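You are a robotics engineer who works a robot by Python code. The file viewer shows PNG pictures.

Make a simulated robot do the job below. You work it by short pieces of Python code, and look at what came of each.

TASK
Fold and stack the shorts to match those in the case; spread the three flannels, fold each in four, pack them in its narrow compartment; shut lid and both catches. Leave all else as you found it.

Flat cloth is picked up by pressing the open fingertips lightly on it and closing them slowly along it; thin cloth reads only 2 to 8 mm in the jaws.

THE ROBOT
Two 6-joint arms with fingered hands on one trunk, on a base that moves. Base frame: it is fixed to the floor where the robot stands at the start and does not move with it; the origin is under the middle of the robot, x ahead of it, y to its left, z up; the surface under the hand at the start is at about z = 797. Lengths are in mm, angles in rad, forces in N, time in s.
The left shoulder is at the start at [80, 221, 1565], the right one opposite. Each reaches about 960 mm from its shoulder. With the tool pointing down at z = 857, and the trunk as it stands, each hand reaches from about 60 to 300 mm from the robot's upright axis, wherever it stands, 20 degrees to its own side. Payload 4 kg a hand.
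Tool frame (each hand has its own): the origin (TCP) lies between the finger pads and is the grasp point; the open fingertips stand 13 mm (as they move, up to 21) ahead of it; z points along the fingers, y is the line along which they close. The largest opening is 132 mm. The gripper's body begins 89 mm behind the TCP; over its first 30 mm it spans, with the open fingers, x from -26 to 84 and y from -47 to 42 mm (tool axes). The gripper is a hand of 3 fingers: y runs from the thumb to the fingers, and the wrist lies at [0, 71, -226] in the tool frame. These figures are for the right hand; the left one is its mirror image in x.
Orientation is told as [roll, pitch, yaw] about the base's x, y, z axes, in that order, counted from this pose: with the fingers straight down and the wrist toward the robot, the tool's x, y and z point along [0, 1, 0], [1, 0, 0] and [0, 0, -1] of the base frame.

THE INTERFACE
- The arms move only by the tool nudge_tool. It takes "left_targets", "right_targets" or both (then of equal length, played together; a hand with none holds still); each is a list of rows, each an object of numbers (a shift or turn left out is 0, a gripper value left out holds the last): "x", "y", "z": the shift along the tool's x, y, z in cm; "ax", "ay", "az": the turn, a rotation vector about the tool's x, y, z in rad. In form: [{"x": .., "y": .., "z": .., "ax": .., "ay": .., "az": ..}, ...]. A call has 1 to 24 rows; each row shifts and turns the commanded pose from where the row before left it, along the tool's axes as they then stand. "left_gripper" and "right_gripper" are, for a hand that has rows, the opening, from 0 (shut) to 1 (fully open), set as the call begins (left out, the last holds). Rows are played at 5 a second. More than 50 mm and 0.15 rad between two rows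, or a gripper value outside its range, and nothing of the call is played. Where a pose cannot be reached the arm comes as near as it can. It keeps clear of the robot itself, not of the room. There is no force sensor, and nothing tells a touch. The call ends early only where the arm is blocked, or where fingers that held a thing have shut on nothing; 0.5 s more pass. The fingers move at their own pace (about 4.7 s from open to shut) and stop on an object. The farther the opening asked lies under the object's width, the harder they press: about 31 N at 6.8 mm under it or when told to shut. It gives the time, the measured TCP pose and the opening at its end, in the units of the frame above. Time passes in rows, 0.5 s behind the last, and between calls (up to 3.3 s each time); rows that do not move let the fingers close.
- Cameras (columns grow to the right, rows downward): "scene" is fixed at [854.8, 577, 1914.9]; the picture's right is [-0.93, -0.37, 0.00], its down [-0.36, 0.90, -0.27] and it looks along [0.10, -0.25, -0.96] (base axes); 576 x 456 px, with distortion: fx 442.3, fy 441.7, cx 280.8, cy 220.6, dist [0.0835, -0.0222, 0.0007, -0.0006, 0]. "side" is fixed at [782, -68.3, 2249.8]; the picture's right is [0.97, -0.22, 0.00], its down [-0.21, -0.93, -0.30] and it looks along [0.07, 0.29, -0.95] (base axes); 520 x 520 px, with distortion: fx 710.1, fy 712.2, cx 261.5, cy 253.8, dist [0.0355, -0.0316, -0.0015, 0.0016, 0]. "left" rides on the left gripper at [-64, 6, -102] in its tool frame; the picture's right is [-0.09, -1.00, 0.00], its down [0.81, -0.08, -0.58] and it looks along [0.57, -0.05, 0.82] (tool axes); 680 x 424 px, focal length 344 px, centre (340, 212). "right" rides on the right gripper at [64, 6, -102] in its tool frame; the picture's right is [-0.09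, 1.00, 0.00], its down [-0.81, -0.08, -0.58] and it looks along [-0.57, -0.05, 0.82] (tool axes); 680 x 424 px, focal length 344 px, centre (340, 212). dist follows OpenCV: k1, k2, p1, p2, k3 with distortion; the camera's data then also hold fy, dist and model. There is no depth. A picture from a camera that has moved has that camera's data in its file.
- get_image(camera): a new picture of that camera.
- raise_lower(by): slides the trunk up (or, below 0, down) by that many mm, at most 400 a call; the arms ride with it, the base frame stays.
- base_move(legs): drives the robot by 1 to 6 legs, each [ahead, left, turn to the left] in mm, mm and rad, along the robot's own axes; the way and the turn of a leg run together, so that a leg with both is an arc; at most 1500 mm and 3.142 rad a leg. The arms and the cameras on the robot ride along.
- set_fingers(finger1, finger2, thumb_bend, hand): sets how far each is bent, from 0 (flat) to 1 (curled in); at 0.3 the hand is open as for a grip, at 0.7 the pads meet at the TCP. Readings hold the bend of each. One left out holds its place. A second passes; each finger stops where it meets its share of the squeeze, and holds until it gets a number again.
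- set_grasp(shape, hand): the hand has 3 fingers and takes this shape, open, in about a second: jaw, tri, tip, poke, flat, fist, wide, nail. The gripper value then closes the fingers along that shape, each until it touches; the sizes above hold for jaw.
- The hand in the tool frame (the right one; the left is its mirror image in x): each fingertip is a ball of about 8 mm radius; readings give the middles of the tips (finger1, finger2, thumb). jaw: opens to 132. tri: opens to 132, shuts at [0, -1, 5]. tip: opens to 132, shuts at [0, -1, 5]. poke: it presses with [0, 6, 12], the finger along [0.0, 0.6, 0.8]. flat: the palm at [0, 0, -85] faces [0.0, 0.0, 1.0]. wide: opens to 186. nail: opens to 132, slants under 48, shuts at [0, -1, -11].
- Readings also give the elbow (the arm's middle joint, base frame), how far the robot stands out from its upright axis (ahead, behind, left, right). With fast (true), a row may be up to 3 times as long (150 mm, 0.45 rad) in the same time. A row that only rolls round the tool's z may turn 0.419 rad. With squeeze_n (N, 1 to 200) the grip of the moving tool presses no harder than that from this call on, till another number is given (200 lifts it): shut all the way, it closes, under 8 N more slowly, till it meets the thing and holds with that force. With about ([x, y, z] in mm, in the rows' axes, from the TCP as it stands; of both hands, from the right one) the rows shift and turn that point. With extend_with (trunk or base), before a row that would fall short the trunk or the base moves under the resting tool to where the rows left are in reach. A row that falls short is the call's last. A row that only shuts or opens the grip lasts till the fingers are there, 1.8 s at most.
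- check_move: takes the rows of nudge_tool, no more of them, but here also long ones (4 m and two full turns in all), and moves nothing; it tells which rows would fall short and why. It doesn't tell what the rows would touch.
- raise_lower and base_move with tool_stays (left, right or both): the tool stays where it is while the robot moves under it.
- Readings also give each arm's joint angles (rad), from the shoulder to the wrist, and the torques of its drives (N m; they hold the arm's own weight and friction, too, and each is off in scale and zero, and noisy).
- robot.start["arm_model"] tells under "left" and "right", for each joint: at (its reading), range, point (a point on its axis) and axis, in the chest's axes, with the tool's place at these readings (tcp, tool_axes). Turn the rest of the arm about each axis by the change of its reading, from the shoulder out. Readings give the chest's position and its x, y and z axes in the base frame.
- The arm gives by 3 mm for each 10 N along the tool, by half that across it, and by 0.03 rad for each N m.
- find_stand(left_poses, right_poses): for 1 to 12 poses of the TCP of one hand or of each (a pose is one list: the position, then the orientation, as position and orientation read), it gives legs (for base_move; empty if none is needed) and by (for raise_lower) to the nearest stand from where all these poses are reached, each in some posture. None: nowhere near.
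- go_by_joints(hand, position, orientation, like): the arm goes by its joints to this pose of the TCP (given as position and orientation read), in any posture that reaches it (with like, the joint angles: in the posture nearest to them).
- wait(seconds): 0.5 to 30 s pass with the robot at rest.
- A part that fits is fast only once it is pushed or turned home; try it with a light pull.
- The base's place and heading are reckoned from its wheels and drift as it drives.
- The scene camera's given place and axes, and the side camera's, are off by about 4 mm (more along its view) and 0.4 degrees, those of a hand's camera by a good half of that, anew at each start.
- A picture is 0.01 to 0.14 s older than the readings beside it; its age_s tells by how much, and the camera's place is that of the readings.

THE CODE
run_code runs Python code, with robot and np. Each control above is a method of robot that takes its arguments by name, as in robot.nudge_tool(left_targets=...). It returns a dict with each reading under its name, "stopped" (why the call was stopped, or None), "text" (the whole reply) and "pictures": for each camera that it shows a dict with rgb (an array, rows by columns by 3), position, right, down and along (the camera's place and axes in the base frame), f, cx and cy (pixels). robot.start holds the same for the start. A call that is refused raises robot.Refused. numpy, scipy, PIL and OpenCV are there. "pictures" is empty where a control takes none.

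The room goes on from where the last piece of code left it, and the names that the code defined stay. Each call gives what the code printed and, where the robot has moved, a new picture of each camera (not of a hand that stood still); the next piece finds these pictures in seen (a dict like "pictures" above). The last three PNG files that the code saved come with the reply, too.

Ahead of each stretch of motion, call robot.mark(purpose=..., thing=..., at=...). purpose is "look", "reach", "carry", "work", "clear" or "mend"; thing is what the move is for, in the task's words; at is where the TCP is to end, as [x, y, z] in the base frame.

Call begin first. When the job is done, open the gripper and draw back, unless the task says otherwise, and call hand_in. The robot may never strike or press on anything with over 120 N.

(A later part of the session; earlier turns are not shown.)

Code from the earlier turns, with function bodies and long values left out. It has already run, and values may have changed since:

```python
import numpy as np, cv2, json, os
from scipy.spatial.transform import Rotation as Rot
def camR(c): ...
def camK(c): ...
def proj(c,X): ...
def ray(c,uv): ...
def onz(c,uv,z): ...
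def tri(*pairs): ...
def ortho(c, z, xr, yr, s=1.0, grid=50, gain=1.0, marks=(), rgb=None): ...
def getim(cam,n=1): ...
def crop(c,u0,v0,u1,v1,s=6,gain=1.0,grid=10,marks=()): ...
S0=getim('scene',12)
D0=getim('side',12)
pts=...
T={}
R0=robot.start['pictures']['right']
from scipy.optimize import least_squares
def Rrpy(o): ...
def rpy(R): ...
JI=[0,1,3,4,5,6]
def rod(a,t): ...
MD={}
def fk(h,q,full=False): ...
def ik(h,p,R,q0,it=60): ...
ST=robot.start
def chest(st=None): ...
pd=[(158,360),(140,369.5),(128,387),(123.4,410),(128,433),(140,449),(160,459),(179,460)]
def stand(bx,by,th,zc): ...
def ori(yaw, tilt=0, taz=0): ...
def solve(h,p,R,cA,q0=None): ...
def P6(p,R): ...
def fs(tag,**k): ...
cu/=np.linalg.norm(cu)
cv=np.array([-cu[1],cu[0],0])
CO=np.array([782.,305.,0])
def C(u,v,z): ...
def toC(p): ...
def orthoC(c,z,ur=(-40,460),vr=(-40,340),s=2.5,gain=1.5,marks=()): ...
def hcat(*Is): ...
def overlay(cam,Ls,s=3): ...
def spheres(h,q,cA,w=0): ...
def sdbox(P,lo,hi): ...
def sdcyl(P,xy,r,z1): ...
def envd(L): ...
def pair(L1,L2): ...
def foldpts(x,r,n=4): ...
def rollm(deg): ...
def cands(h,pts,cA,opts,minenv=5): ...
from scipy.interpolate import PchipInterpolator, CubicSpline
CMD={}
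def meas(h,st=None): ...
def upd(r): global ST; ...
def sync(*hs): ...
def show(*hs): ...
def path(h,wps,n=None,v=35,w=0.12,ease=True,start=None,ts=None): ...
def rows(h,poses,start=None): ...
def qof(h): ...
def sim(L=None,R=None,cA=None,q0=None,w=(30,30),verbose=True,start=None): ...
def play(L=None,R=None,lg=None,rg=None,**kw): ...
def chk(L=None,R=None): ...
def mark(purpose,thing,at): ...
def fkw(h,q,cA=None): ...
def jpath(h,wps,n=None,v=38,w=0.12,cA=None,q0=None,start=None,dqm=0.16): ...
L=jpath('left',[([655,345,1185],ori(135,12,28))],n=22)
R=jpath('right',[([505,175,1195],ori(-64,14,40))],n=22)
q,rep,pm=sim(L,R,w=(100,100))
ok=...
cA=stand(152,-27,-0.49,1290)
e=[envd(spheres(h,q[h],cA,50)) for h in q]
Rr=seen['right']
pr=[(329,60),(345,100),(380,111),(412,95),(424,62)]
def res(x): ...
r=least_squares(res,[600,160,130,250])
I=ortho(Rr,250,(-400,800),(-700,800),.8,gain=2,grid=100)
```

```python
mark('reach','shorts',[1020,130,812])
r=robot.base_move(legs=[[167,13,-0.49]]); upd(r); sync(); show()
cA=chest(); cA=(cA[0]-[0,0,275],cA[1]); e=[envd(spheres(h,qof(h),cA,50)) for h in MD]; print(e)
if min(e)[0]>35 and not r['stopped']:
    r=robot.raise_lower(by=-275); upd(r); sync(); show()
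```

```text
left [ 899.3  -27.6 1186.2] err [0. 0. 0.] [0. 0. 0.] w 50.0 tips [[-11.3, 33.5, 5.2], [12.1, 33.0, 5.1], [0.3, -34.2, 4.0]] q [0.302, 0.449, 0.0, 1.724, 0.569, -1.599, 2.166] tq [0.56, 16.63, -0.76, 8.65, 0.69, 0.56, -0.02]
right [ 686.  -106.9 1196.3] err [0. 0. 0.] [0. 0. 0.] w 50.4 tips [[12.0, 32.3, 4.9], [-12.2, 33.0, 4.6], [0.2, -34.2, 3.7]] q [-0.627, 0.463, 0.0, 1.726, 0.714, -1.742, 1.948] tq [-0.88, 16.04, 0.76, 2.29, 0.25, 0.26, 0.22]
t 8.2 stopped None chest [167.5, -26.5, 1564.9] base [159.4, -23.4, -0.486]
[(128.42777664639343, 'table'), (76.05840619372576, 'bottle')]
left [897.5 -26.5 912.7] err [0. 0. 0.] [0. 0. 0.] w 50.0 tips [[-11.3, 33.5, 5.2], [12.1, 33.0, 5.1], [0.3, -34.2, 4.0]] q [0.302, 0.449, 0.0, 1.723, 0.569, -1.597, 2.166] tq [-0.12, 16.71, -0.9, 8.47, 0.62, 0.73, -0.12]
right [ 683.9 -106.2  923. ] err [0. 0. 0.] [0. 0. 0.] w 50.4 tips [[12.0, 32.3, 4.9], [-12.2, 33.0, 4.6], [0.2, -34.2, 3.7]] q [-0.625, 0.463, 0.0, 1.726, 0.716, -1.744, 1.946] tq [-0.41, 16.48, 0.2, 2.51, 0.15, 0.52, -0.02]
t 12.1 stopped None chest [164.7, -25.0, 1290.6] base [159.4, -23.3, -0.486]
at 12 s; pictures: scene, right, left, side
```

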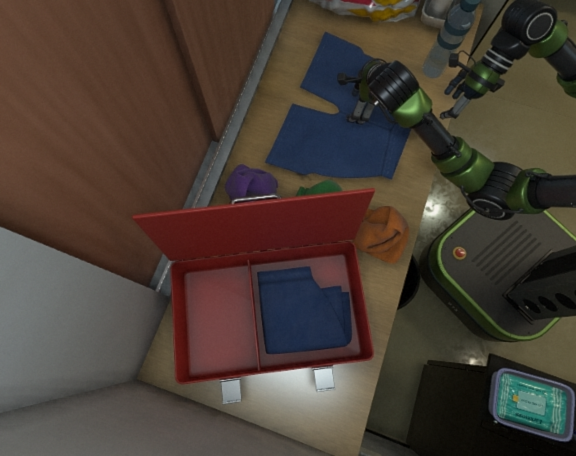

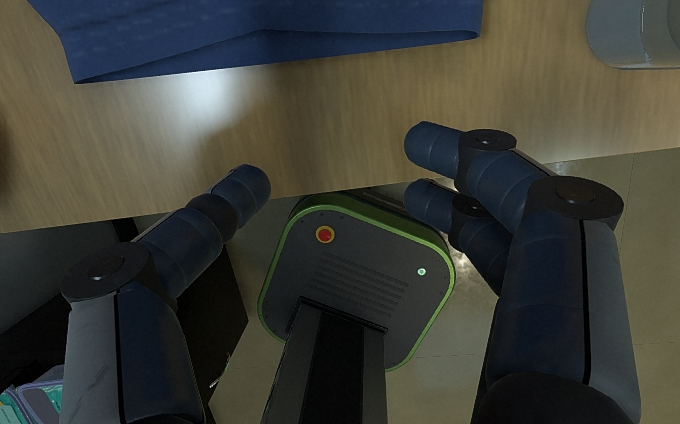

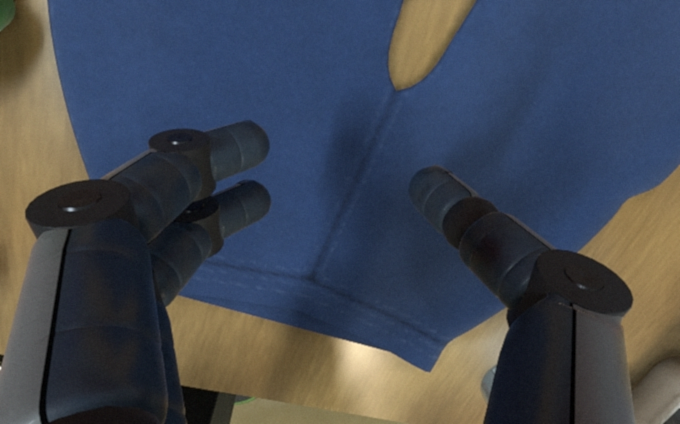

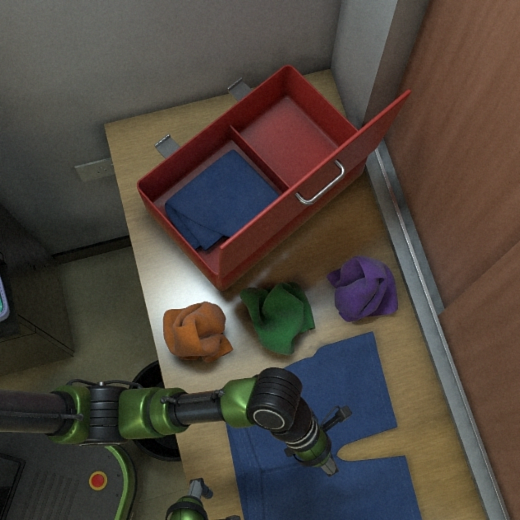

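```python
L1=getim('left',3); R1=getim('right',3)
print(L1['position'],R1['position'])
a=ortho(L1,801,(620,1100),(-320,200),1.6,gain=1.7); b=ortho(R1,801,(620,1100),(-320,200),1.6,gain=1.7)
hcat(a,b).save('a.png')
hcat(ortho(S0,801,(620,1100),(-320,200),1.6,gain=1.7),ortho(D0,801,(620,1100),(-320,200),1.6,gain=1.7)).save('b.png')
crop(R1,40,0,520,130,3,gain=2.2,grid=0).save('c.png')
print('waistR',tri((L1,(430,372)),(R1,(480,38)),(R0,(405,102))))
print('crotch',onz(L1,(398,91),801),'waistL',onz(R1,(75,84),800))
```

```text
[ 933.7   -1.2 1023.5] [ 722.1 -119.1 1036.8]
waistR (array([ 731.6, -187.3,  805.9]), [1.4, 3.1, 2.8])
crotch [936.95335994 -57.74523265 801.        ] waistL [738.72436623  81.52071391 800.        ]
at 12 s; pictures: a.png, b.png, c.png
```

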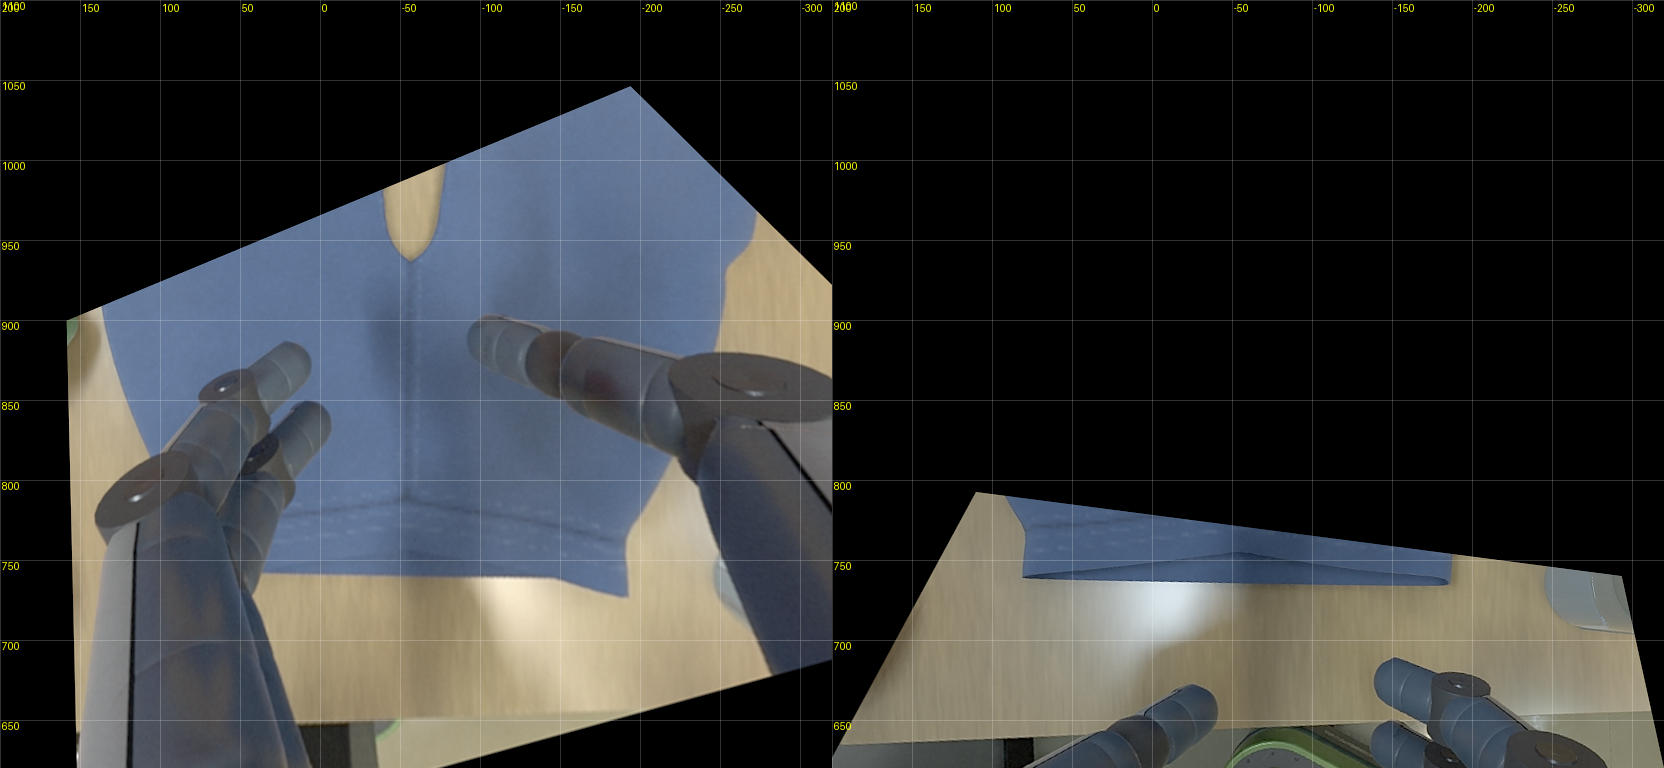

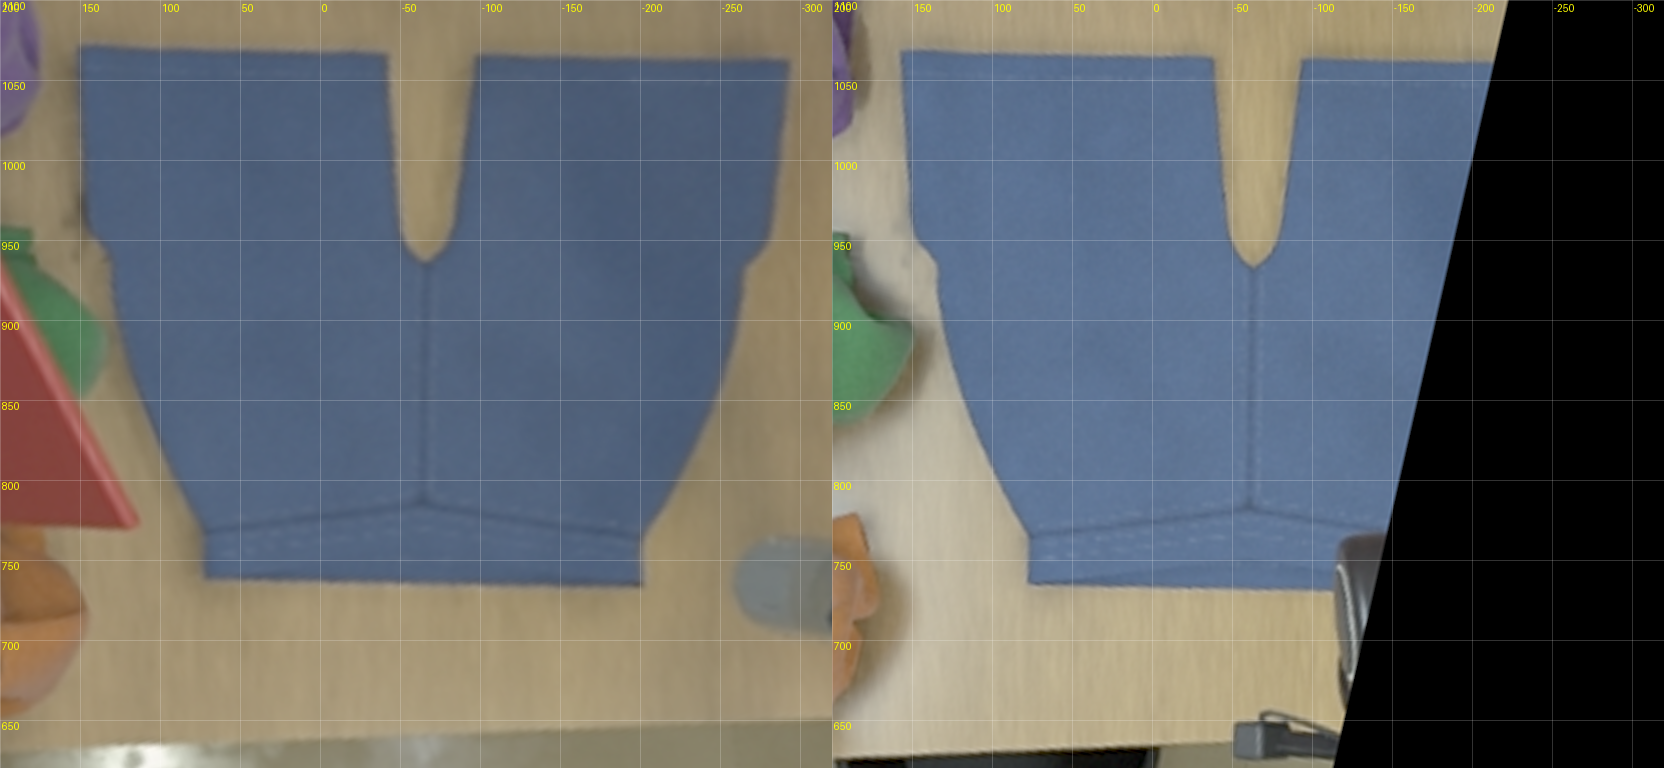

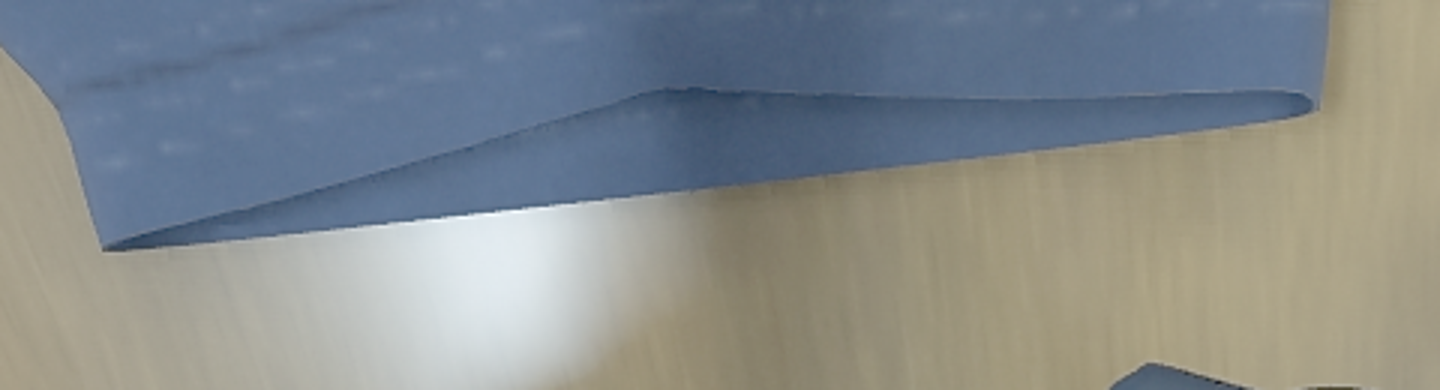

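```python
S00,D00=S0,D0
def corr(c,x):
    c=dict(c); Q=Rot.from_rotvec(x[:3]).as_matrix()
    for k in('right','down','along'): c[k]=Q@np.array(c[k])
    c['position']=np.array(c['position'])+x[3:6]; return c
# known points in the robot's frame with their pixels
def px(c,x,y): return proj(c,[x,y,801.])
KN=[([937,-57,801],px(S00,935.5,-66),px(D00,933,-63)),([788.5,-54,801],px(S00,786,-65),px(D00,783,-61)),([738.7,81,801],px(S00,738,72.5),px(D00,735.5,77.5)),([733.5,-187.5,801],px(S00,734,-200),None)]
def res(x):
    s,d=corr(S00,x[:6]),corr(D00,x[6:]); o=[x[:3]/0.008,x[3:6]/5,x[6:9]/0.008,x[9:]/5]
    for X,a,b in KN:
        o.append((onz(s,a,801)-X)[:2]/1.5)
        if b is not None: o.append((onz(d,b,801)-X)[:2]/1.5)
    for k,(a,b) in pts.items():
        o1,d1=ray(s,a);o2,d2=ray(d,b); n=np.cross(d1,d2); n/=np.linalg.norm(n); o.append([(o1-o2)@n/3])
        if k.startswith('sh') or k.startswith('table'):
            z=802 if k.startswith('sh') else 797; o.append((onz(s,a,z)-onz(d,b,z))[:2]/2)
    return np.concatenate(o)
r=least_squares(res,np.zeros(12),x_scale=[.01]*3+[5]*3+[.01]*3+[5]*3); CX={'scene':r.x[:6],'side':r.x[6:]}; print(r.x.round(4),r.cost)
def getim(cam,n=1):
    ims=[robot.get_image(camera=cam)['pictures'][cam] for _ in range(n)]
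    c=dict(ims[-1]); c['rgb']=np.mean([i['rgb'].astype(np.float32) for i in ims],0).round().astype(np.uint8)
    return corr(c,CX[cam]) if cam in CX else c
S0,D0=corr(S00,CX['scene']),corr(D00,CX['side'])
for k,(a,b) in pts.items():
    T[k],e=tri((S0,a),(D0,b)); print(k,T[k],e,toC(T[k]).round())
print('hemR out',onz(S0,(325.6,32),801))
```

```text
[ 5.3000e-03 -5.7000e-03 -1.2000e-03 -4.1700e+00  2.7045e+00  9.4550e-01
  4.5000e-03 -4.0000e-04 -2.9000e-03  2.9742e+00 -8.6170e-01 -3.7406e+00] 11.328647677188593
lid far top [1169.   480.4 1186. ] [0.4, 0.4] [ 424.  -30. 1186.]
lid near top [ 800.3  282.1 1187.4] [0.1, 0.1] [   5.  -29. 1187.]
rim front far [1030.1  733.1  925.8] [1.1, 1.1] [422. 258. 926.]
rim front near [667.9 538.6 922.1] [0.4, 0.4] [ 11. 260. 922.]
rim back near [786.6 317.2 924.5] [0.7, 0.7] [ 10.   9. 924.]
div top front [883.2 654.1 865.5] [0.1, 0.1] [255. 259. 866.]
floor front far [1031.7  729.   804.9] [1.6, 1.6] [422. 254. 805.]
catchF tip far [927.7 740.1 901.3] [0.0, 0.0] [335. 313. 901.]
catchF tip near [894.  722.3 898.8] [0.4, 0.4] [297. 313. 899.]
catchN tip far [751.8 644.9 899.6] [0.2, 0.2] [135. 313. 900.]
catchN tip near [717.2 625.7 902.1] [0.7, 0.7] [ 96. 313. 902.]
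ref corner [880.9 616.  826.8] [1.1, 1.1] [235. 226. 827.]
ref hem1 [772.1 403.1 825.5] [0.3, 0.3] [ 38.  91. 826.]
handle far [1029.7  381.3 1146.9] [0.6, 0.6] [ 254.  -51. 1147.]
handle near [ 959.5  341.  1138. ] [1.3, 1.3] [ 173.  -53. 1138.]
sh hemL out [1070.6  160.2  804.9] [1.2, 1.2] [ 185. -265.  805.]
sh crotch [936.6 -57.6 802.3] [0.5, 0.5] [ -37. -392.  802.]
sh waist L [739.9  82.4 805.6] [0.2, 0.2] [-143. -176.  806.]
sh hemL in [1067.1  -32.8  800.6] [0.4, 0.4] [  90. -433.  801.]
sh hemR in [1066.4  -88.9  800.5] [0.0, 0.0] [  62. -482.  800.]
table far corner [1145.5  780.7  793. ] [0.6, 0.6] [546. 245. 793.]
hemR out [1060.10149785 -281.56335659  801.        ]
at 12 s; pictures: none, as the robot has not moved
```

```python
CO=CO+6*cu+5.5*cv
HEAPS={'o':(718,234),'g':(888,236),'p':(1076,251)}
ZT=797.
def tipsT(w): return np.array([[12,8+w/2,5],[-12,8+w/2,5],[0,-9-w/2,4.]])
def pinch_pose(pin,R0,w,side,zp,zs,cap=10):
    # side: 'thumb' or 'fingers' pins at pin(xy); the balls' undersides lie at zp (pin) and zs (sweeper)
    t=tipsT(w); y=R0[:,1].copy(); y[2]=0; y/=np.linalg.norm(y); ax=np.cross(y,[0,0,1.])
    best=None
    for a in np.arange(-cap,cap+.01,.25):
        R=rod(ax,np.radians(a))@R0; W=t@R.T; zf=W[:2,2].min(); zt=W[2,2]
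        d=(zt-zf)-(zp-zs) if side=='thumb' else (zf-zt)-(zp-zs)
        if best is None or abs(d)<abs(best[0]): best=(d,a,R,W,zf,zt)
    d,a,R,W,zf,zt=best; P=W[2] if side=='thumb' else W[:2].mean(0); zl=zt if side=='thumb' else zf
    return np.array([pin[0]-P[0],pin[1]-P[1],zp+8-zl+d/2]),R
def up(P,dz): return (P[0]+np.array([0,0,dz]),P[1])
def mirror(p):
    a=np.array([737,-53.3]); d=np.array([329,-7.7]); d/=np.linalg.norm(d); v=np.array(p[:2])-a; return a+2*(v@d)*d-v
pinL=(1018,119); pinR=(783,50)
RL=ori(100,11,0); RR=ori(-85,9,15)
gL=pinch_pose(pinL,RL,36,'thumb',ZT+2,ZT); gR=pinch_pose(pinR,RR,36,'fingers',ZT+2,ZT,6)
cL=pinch_pose(pinL,RL,4,'thumb',ZT+2,ZT,5); cR=pinch_pose(pinR,RR,4,'fingers',ZT+2,ZT,7)
for n_,g in (('gL',gL),('cL',cL),('gR',gR),('cR',cR)): print(n_,g[0].round(1),np.degrees(rpy(g[1])).round(1))
L=path('left',[(gL[0]+[-25,-30,60],gL[1]),up(gL,8)],n=12); R=path('right',[(gR[0]+[-20,-30,60],gR[1]),up(gR,8)],n=12)
q,_,_=sim(L,R,w=(36,36)); chk(L,R)
print(mirror(cL[0]),mirror(cR[0]))
def arc(P0,p1,R1,hgt,n,skew=0.0):
    p0,R0=P0; p1=np.array(p1,float); rv=Rot.from_matrix(R1@R0.T).as_rotvec(); out=[]
    sp=np.ones(n); sp[0]=.4;sp[1]=.8;sp[-1]=.4;sp[-2]=.7
    for t in np.cumsum(sp)/sp.sum():
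        a=np.pi*t; s=.75*(1-np.cos(a))/2+.25*t
        out.append((p0+(p1-p0)*s+np.array([0,0,hgt*np.sin(a)]),Rot.from_rotvec(rv*s).as_matrix()@R0))
    return out
eL=np.r_[mirror(cL[0])+[0,10],828]; eR=np.r_[mirror(cR[0])+[0,10],828]
FL=arc(cL,eL,rollm(-8)@ori(88,20,0),135,22); FR=arc(cR,eR,rollm(-12)@ori(-108,20,0),82,22)
sim(FL,FR,q0=q,w=(5,5),start={'left':cL,'right':cR})
```

```text
gL [1012.7  145.4  811.6] [-10.8  -1.4  99.8]
cL [1015.4  129.5  811.6] [-10.8  -3.1  99.8]
gR [779.9  76.1 811.4] [  8.9  -4.4 -84.9]
cR [781.3  60.3 811.4] [  8.9  -5.4 -84.9]
left n 12 {'err': 0.0, 'marg': 0.357, 'env': (15, 'heapp', 11), 'dq': 0.1, 'step': 26.12, 'rot': 0.02, 'sing': 1.483} q [ 0.6   0.75  0.94  0.66 -1.48  1.57]
right n 12 {'err': 0.001, 'marg': 0.176, 'env': (44, 'heapo', 11), 'dq': 0.252, 'step': 26.463, 'rot': 0.026, 'sing': 1.073} q [-0.91  1.13  0.21  0.62 -1.07  1.61]
arm gap (34, 8)
every row is in reach
left fingertips at the last pose, as now bent (base frame): [[1020.0, 180.0, 817.0], [997.0, 176.0, 813.0], [1020.0, 112.0, 814.0]]
right fingertips at the last pose, as now bent (base frame): [[796.0, 45.0, 818.0], [773.0, 43.0, 814.0], [778.0, 110.0, 812.0]]
[1006.56582453 -248.9105157 ] [ 775.93850191 -168.86135683]
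left n 22 {'err': 0.0, 'marg': 0.396, 'env': (32, 'heapp', 0), 'dq': 0.089, 'step': 26.016, 'rot': 0.022, 'sing': 0.988} q [ 0.06  0.88  0.65  0.75 -0.99  1.61]
right n 22 {'err': 2.366, 'marg': 0.0, 'env': (49, 'bottle', 21), 'dq': 4.409, 'step': 15.621, 'rot': 0.03, 'sing': 0.994, 'first_bad': 0.0} q [-0.65  0.74  1.12  0.41 -1.28 -3.  ]
arm gap (-34, 14)
at 12 s; pictures: scene, side
```

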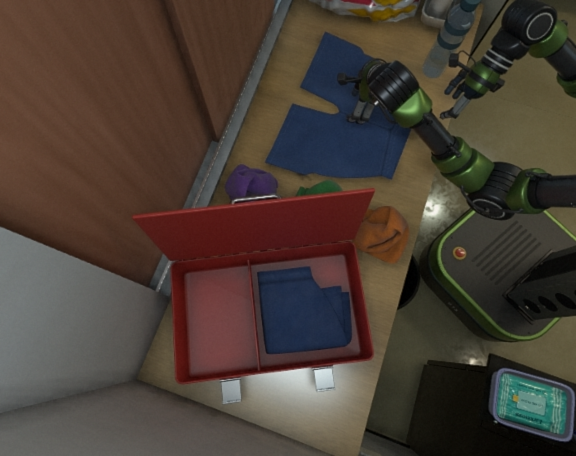

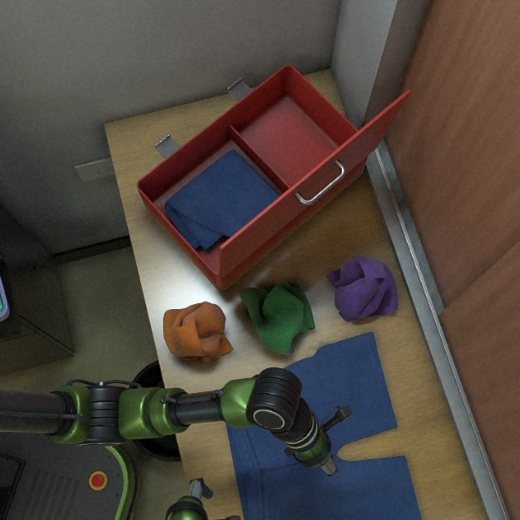

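```python
def ik(h,p,R,q0,it=80):
    q=np.array(q0,float); lo,hi=MD[h]['rng'].T
    for _ in range(it):
        pp,RR,P,A=fk(h,q,True)
        e=np.r_[(p-pp)/300,Rot.from_matrix(R@RR.T).as_rotvec()]; ne=np.linalg.norm(e)
        if ne<2e-4: break
        J=np.vstack([np.cross(A,pp-P).T/300,A.T])
        dq=J.T@np.linalg.solve(J@J.T+(2e-5+0.02*ne*min(ne,1)+2e-3*ne)*np.eye(6),e); n=np.abs(dq).max()
        if n>0.3: dq*=0.3/n
        q=np.clip(q+dq,lo,hi); q[2]=max(q[2],0.16)
    return q,float(ne), float(np.min(np.minimum(q-lo,hi-q)))
pinR=(780,49); RR=ori(-90,13,18)
gR=pinch_pose(pinR,RR,36,'fingers',ZT+2,ZT,6); cR=pinch_pose(pinR,RR,4,'fingers',ZT+2,ZT,7)
L=path('left',[(gL[0]+[-25,-20,60],gL[1]),up(gL,8)],n=12,ts=[1.5,2.5]); R=path('right',[(gR[0]+[-35,-50,65],gR[1]),up(gR,8)],n=12,ts=[2,3])
q,_,_=sim(L,R,w=(36,36))
eR=np.r_[mirror(cR[0])+[0,10],828]
FL=arc(cL,eL,rollm(-8)@ori(88,20,0),135,22); FR=arc(cR,eR,rollm(-6)@ori(-110,22,0),82,22)
sim(FL,FR,q0=q,w=(5,5),start={'left':cL,'right':cR})
```

```text
left n 12 {'err': 0.0, 'marg': 0.357, 'env': (15, 'heapp', 11), 'dq': 0.087, 'step': 36.454, 'rot': 0.024, 'sing': 1.483} q [ 0.6   0.75  0.94  0.66 -1.48  1.57]
right n 12 {'err': 0.0, 'marg': 0.275, 'env': (45, 'heapo', 11), 'dq': 0.154, 'step': 25.194, 'rot': 0.015, 'sing': 1.149} q [-0.91  0.9   0.66  0.58 -1.15  1.77]
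arm gap (43, 11)
left n 22 {'err': 0.0, 'marg': 0.396, 'env': (32, 'heapp', 0), 'dq': 0.089, 'step': 26.016, 'rot': 0.022, 'sing': 0.988} q [ 0.06  0.88  0.65  0.75 -0.99  1.61]
right n 22 {'err': 0.0, 'marg': 0.572, 'env': (17, 'bottle', 21), 'dq': 0.074, 'step': 15.474, 'rot': 0.027, 'sing': 1.182} q [-0.59  0.46  1.4   0.53 -1.25  1.85]
arm gap (34, 9)
at 12 s; pictures: none, as the robot has not moved
```

```python
mark('reach','shorts',gL[0])
play(L,R,lg=36,rg=36); show()
```

```text
left [1012.7  145.7  818.6] err [ 0.   0.3 -1. ] [-0.    -0.001  0.003] w 34.6 tips [[-12.2, 25.8, 6.6], [12.1, 25.7, 6.3], [-0.4, -27.2, 3.2]] q [0.599, 0.737, 0.0, 0.965, 0.665, -1.484, 1.576] tq [-0.18, 21.33, -0.65, 8.76, 0.78, 0.45, -0.11]
right [779.9  75.6 818.8] err [ 1.2  0.5 -0.9] [-0.003  0.001 -0.001] w 35.3 tips [[12.5, 26.1, 5.7], [-11.7, 24.9, 6.3], [0.6, -25.8, 3.9]] q [-0.909, 0.895, 0.0, 0.665, 0.572, -1.15, 1.775] tq [-0.35, 22.2, 0.11, 3.83, 0.24, 0.21, 0.05]
t 15.1 stopped None chest [165.8, -23.7, 1290.6] base [159.3, -23.3, -0.486]
at 15 s; pictures: scene, right, left, side
```

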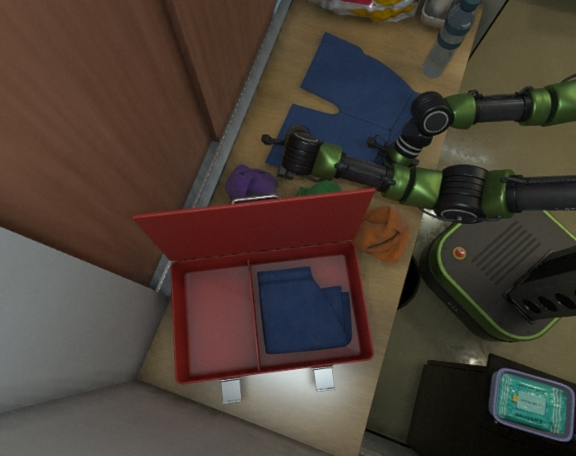

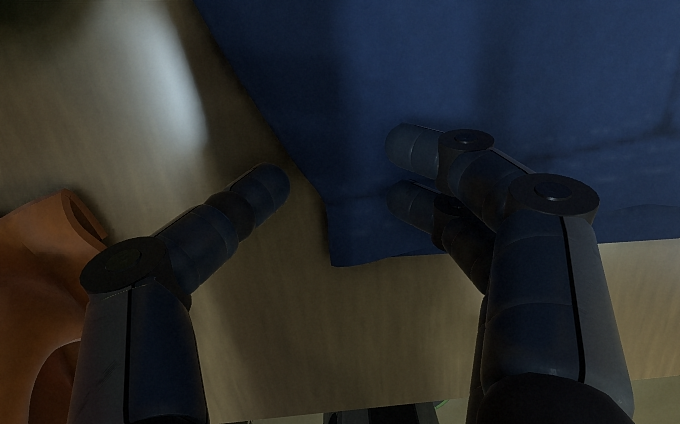

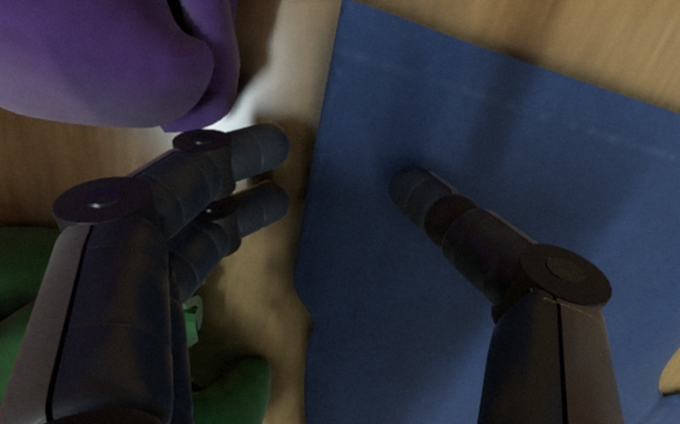

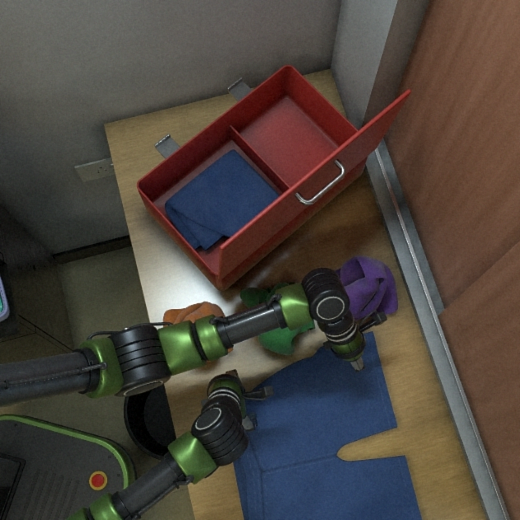

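```python
def tq(h): return np.array(ST[h+'_joint torques'])[JI]
def fz(h,t0):
    c,A=chest(); p,R,P,Ax=fk(h,qof(h),True); Jz=np.cross(Ax,p-P)[:,2]/1000
    d=tq(h)-t0; return np.round(d,2), round(float(-(d[1:3]@Jz[1:3])/(Jz[1:3]@Jz[1:3])),1)
def tipsW(h):
    p,R=meas(h); return (np.array(ST[h+'_fingertips'])@R.T+p)
T0={h:tq(h) for h in MD}
mark('reach','shorts',gL[0])
play(path('left',[gL],n=3),path('right',[gR],n=3)); show()
for h in MD: print(h,fz(h,T0[h]),(tipsW(h)-[0,0,8]).round(1).tolist())
```

```text
left [1012.6  145.4  813.4] err [-0.1  0.   1.8] [ 0.001 -0.003  0.005] w 34.9 tips [[-12.2, 25.8, 6.6], [11.2, 26.3, 4.7], [-0.4, -27.2, 3.2]] q [0.597, 0.74, 0.0, 0.939, 0.665, -1.466, 1.564] tq [-0.55, 20.31, -0.8, 7.4, 0.61, 0.57, -0.17]
right [780.   76.  814.3] err [1.3 0.9 2.6] [-0.007  0.    -0.001] w 36.0 tips [[12.5, 26.1, 5.7], [-11.8, 27.2, 4.9], [0.6, -25.8, 3.9]] q [-0.911, 0.909, 0.0, 0.621, 0.576, -1.126, 1.759] tq [-0.35, 19.34, -0.4, 1.73, 0.11, 0.41, 0.07]
t 16.4 stopped None chest [164.2, -24.0, 1290.6] base [159.3, -23.3, -0.486]
left (array([-0.37, -1.02, -1.36, -0.17,  0.12, -0.06]), 2.0) [[1021.1, 173.2, 801.9], [998.0, 169.7, 799.3], [1018.3, 118.9, 801.7]]
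right (array([ 0.  , -2.86, -2.1 , -0.13,  0.2 ,  0.02]), 4.2) [[793.6, 49.9, 804.5], [769.7, 48.4, 800.1], [781.2, 101.6, 801.5]]
at 16 s; pictures: scene, right, left, side
```

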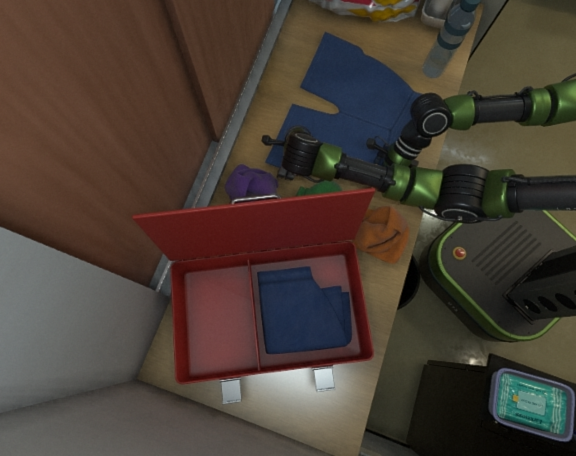

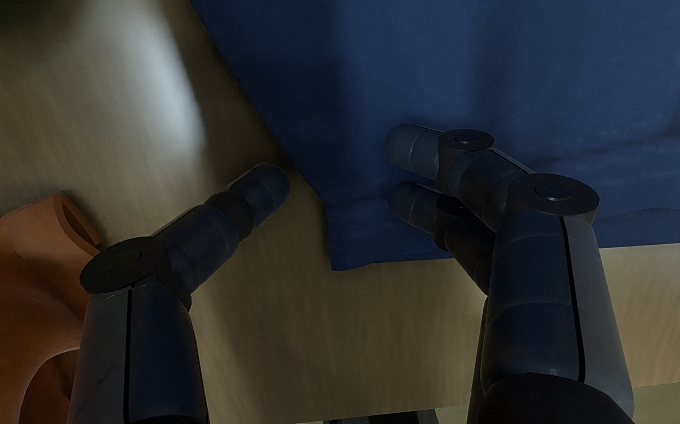

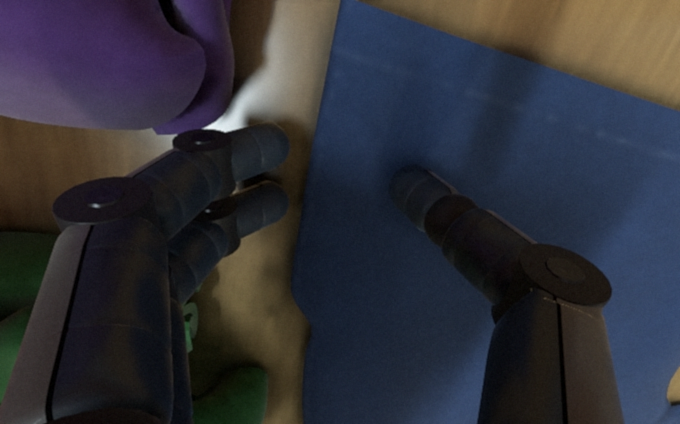

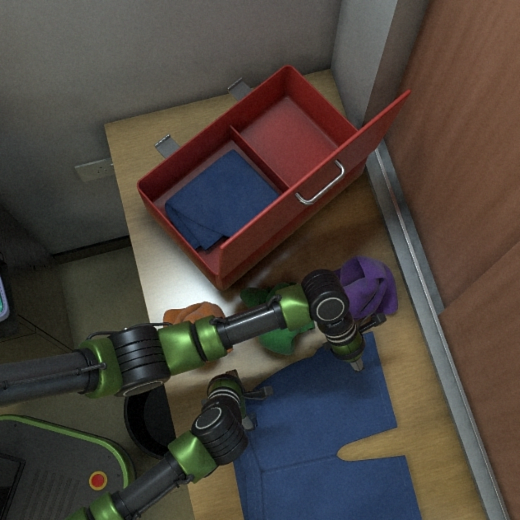

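```python
def tipsT(w): return np.array([[12,8.3+w/2,5.6],[-12,8.3+w/2,5.6],[0,-9-w/2,3.8]])
ZT=797.3
ws=[33,28,22.5,17,11.5,6,3,3,3]
L=[pinch_pose(pinL,RL,w,'thumb',ZT+.5,ZT,6) for w in ws]; R=[pinch_pose(pinR,RR,w,'fingers',ZT+.5,ZT,8) for w in ws]
print(L[0][0],L[-1][0],R[0][0],R[-1][0]); q,rep,pm=sim(L,R)
mark('work','shorts',L[-1][0])
play(L,R,lg=0,rg=0); show()
for h in MD: print(h,fz(h,T0[h]),(tipsW(h)-[0,0,8]).round(1).tolist())
```

```text
[1013.0036169   143.67718604  811.30458479] [1015.55533702  128.93480297  811.30458479] [778.60936919  74.11225744 811.43748648] [778.72235207  59.14947833 811.43748648]
left n 9 {'err': 0.0, 'marg': 0.547, 'env': (17, 'heapp', 0), 'dq': 0.051, 'step': 2.743, 'rot': 0.048, 'sing': 1.442} q [ 0.55  0.76  0.91  0.61 -1.44  1.59]
right n 9 {'err': 0.0, 'marg': 0.557, 'env': (46, 'heapo', 0), 'dq': 0.029, 'step': 2.743, 'rot': 0.035, 'sing': 1.121} q [-0.9   0.88  0.67  0.55 -1.16  1.77]
arm gap (35, 0)
left [1016.3  128.8  814.3] err [ 0.7 -0.1  3. ] [-0.001 -0.003  0.003] w 0.0 tips [[-11.6, -2.0, 3.2], [12.1, 7.2, 6.5], [0.0, -3.0, 3.0]] q [0.555, 0.75, 0.0, 0.93, 0.613, -1.449, 1.597] tq [-0.46, 17.75, -0.88, 6.97, 0.55, 0.38, -0.02]
right [780.5  60.7 813. ] err [1.8 1.6 1.6] [ 0.    -0.002 -0.001] w 0.0 tips [[12.0, -1.2, 3.9], [-11.9, 5.4, 2.0], [-0.5, -1.3, 0.4]] q [-0.899, 0.885, 0.0, 0.672, 0.545, -1.161, 1.768] tq [-1.18, 18.72, -0.28, 1.48, 0.34, -0.46, 0.32]
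t 18.7 stopped None chest [164.4, -24.0, 1290.5] base [159.4, -23.3, -0.486]
left (array([-0.28, -3.58, -1.79, -0.23, -0.07,  0.09]), 5.1) [[1028.5, 129.0, 805.2], [1004.5, 134.6, 798.1], [1017.3, 126.2, 803.2]]
right (array([-0.83, -3.48, -2.35,  0.1 , -0.67,  0.27]), 5.0) [[793.1, 61.9, 803.7], [769.4, 54.9, 800.9], [780.1, 62.0, 804.4]]
at 19 s; pictures: scene, right, left, side
```

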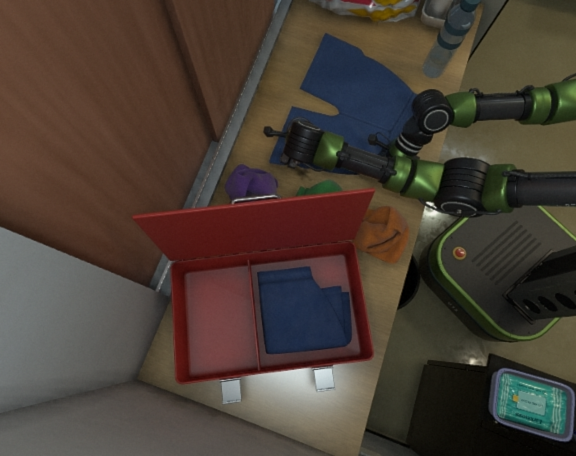

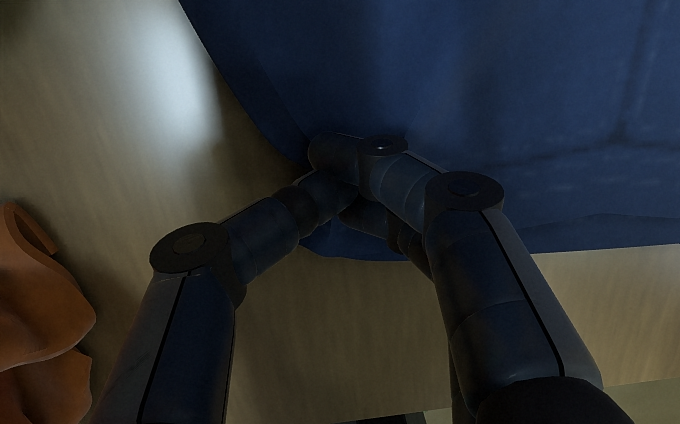

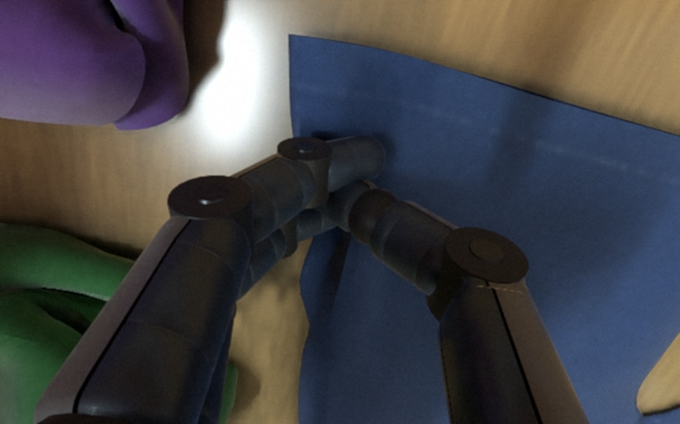

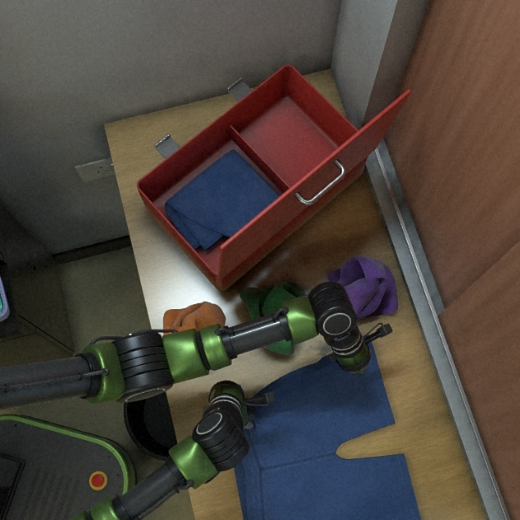

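```python
def hv(*cams,gain=2.0,s=2,n=2,box=(0,0,680,424)):
    return hcat(*[crop(getim(c,n),*box,s,gain=gain,grid=0) for c in cams])
hv('left','right',box=(170,40,510,340),s=3,gain=2.4).save('a.png')
FL=arc(CMD['left'],eL,rollm(-8)@ori(88,20,0),135,22); FR=arc(CMD['right'],eR,rollm(-6)@ori(-110,22,0),82,22)
mark('work','shorts',eL)
play(FL[:4],FR[:4]); show()
hv('left','right',box=(170,40,510,340),s=3,gain=2.4).save('b.png')
```

```text
left [1014.3   98.4  876. ] err [-0.5  0.5 -0.9] [-0.002 -0.005 -0.   ] w 0.0 tips [[-12.1, -5.4, 2.2], [11.5, 4.6, 4.8], [0.2, 2.6, -0.2]] q [0.513, 0.745, 0.0, 1.117, 0.616, -1.571, 1.714] tq [-0.18, 22.21, -0.77, 8.46, 0.8, 0.46, -0.08]
right [778.7  41.5 850.7] err [ 0.4  0.7 -1.1] [ 0.001  0.001 -0.   ] w 0.0 tips [[12.7, -3.5, 3.0], [-11.9, 5.4, 2.0], [-0.5, -1.3, 0.4]] q [-0.874, 0.808, 0.0, 0.923, 0.515, -1.297, 1.857] tq [-1.14, 22.05, 0.49, 3.45, 0.02, 0.07, 0.25]
t 23.0 stopped None chest [165.8, -23.9, 1290.6] base [159.3, -23.3, -0.486]
at 24 s; pictures: scene, right, left, side
```

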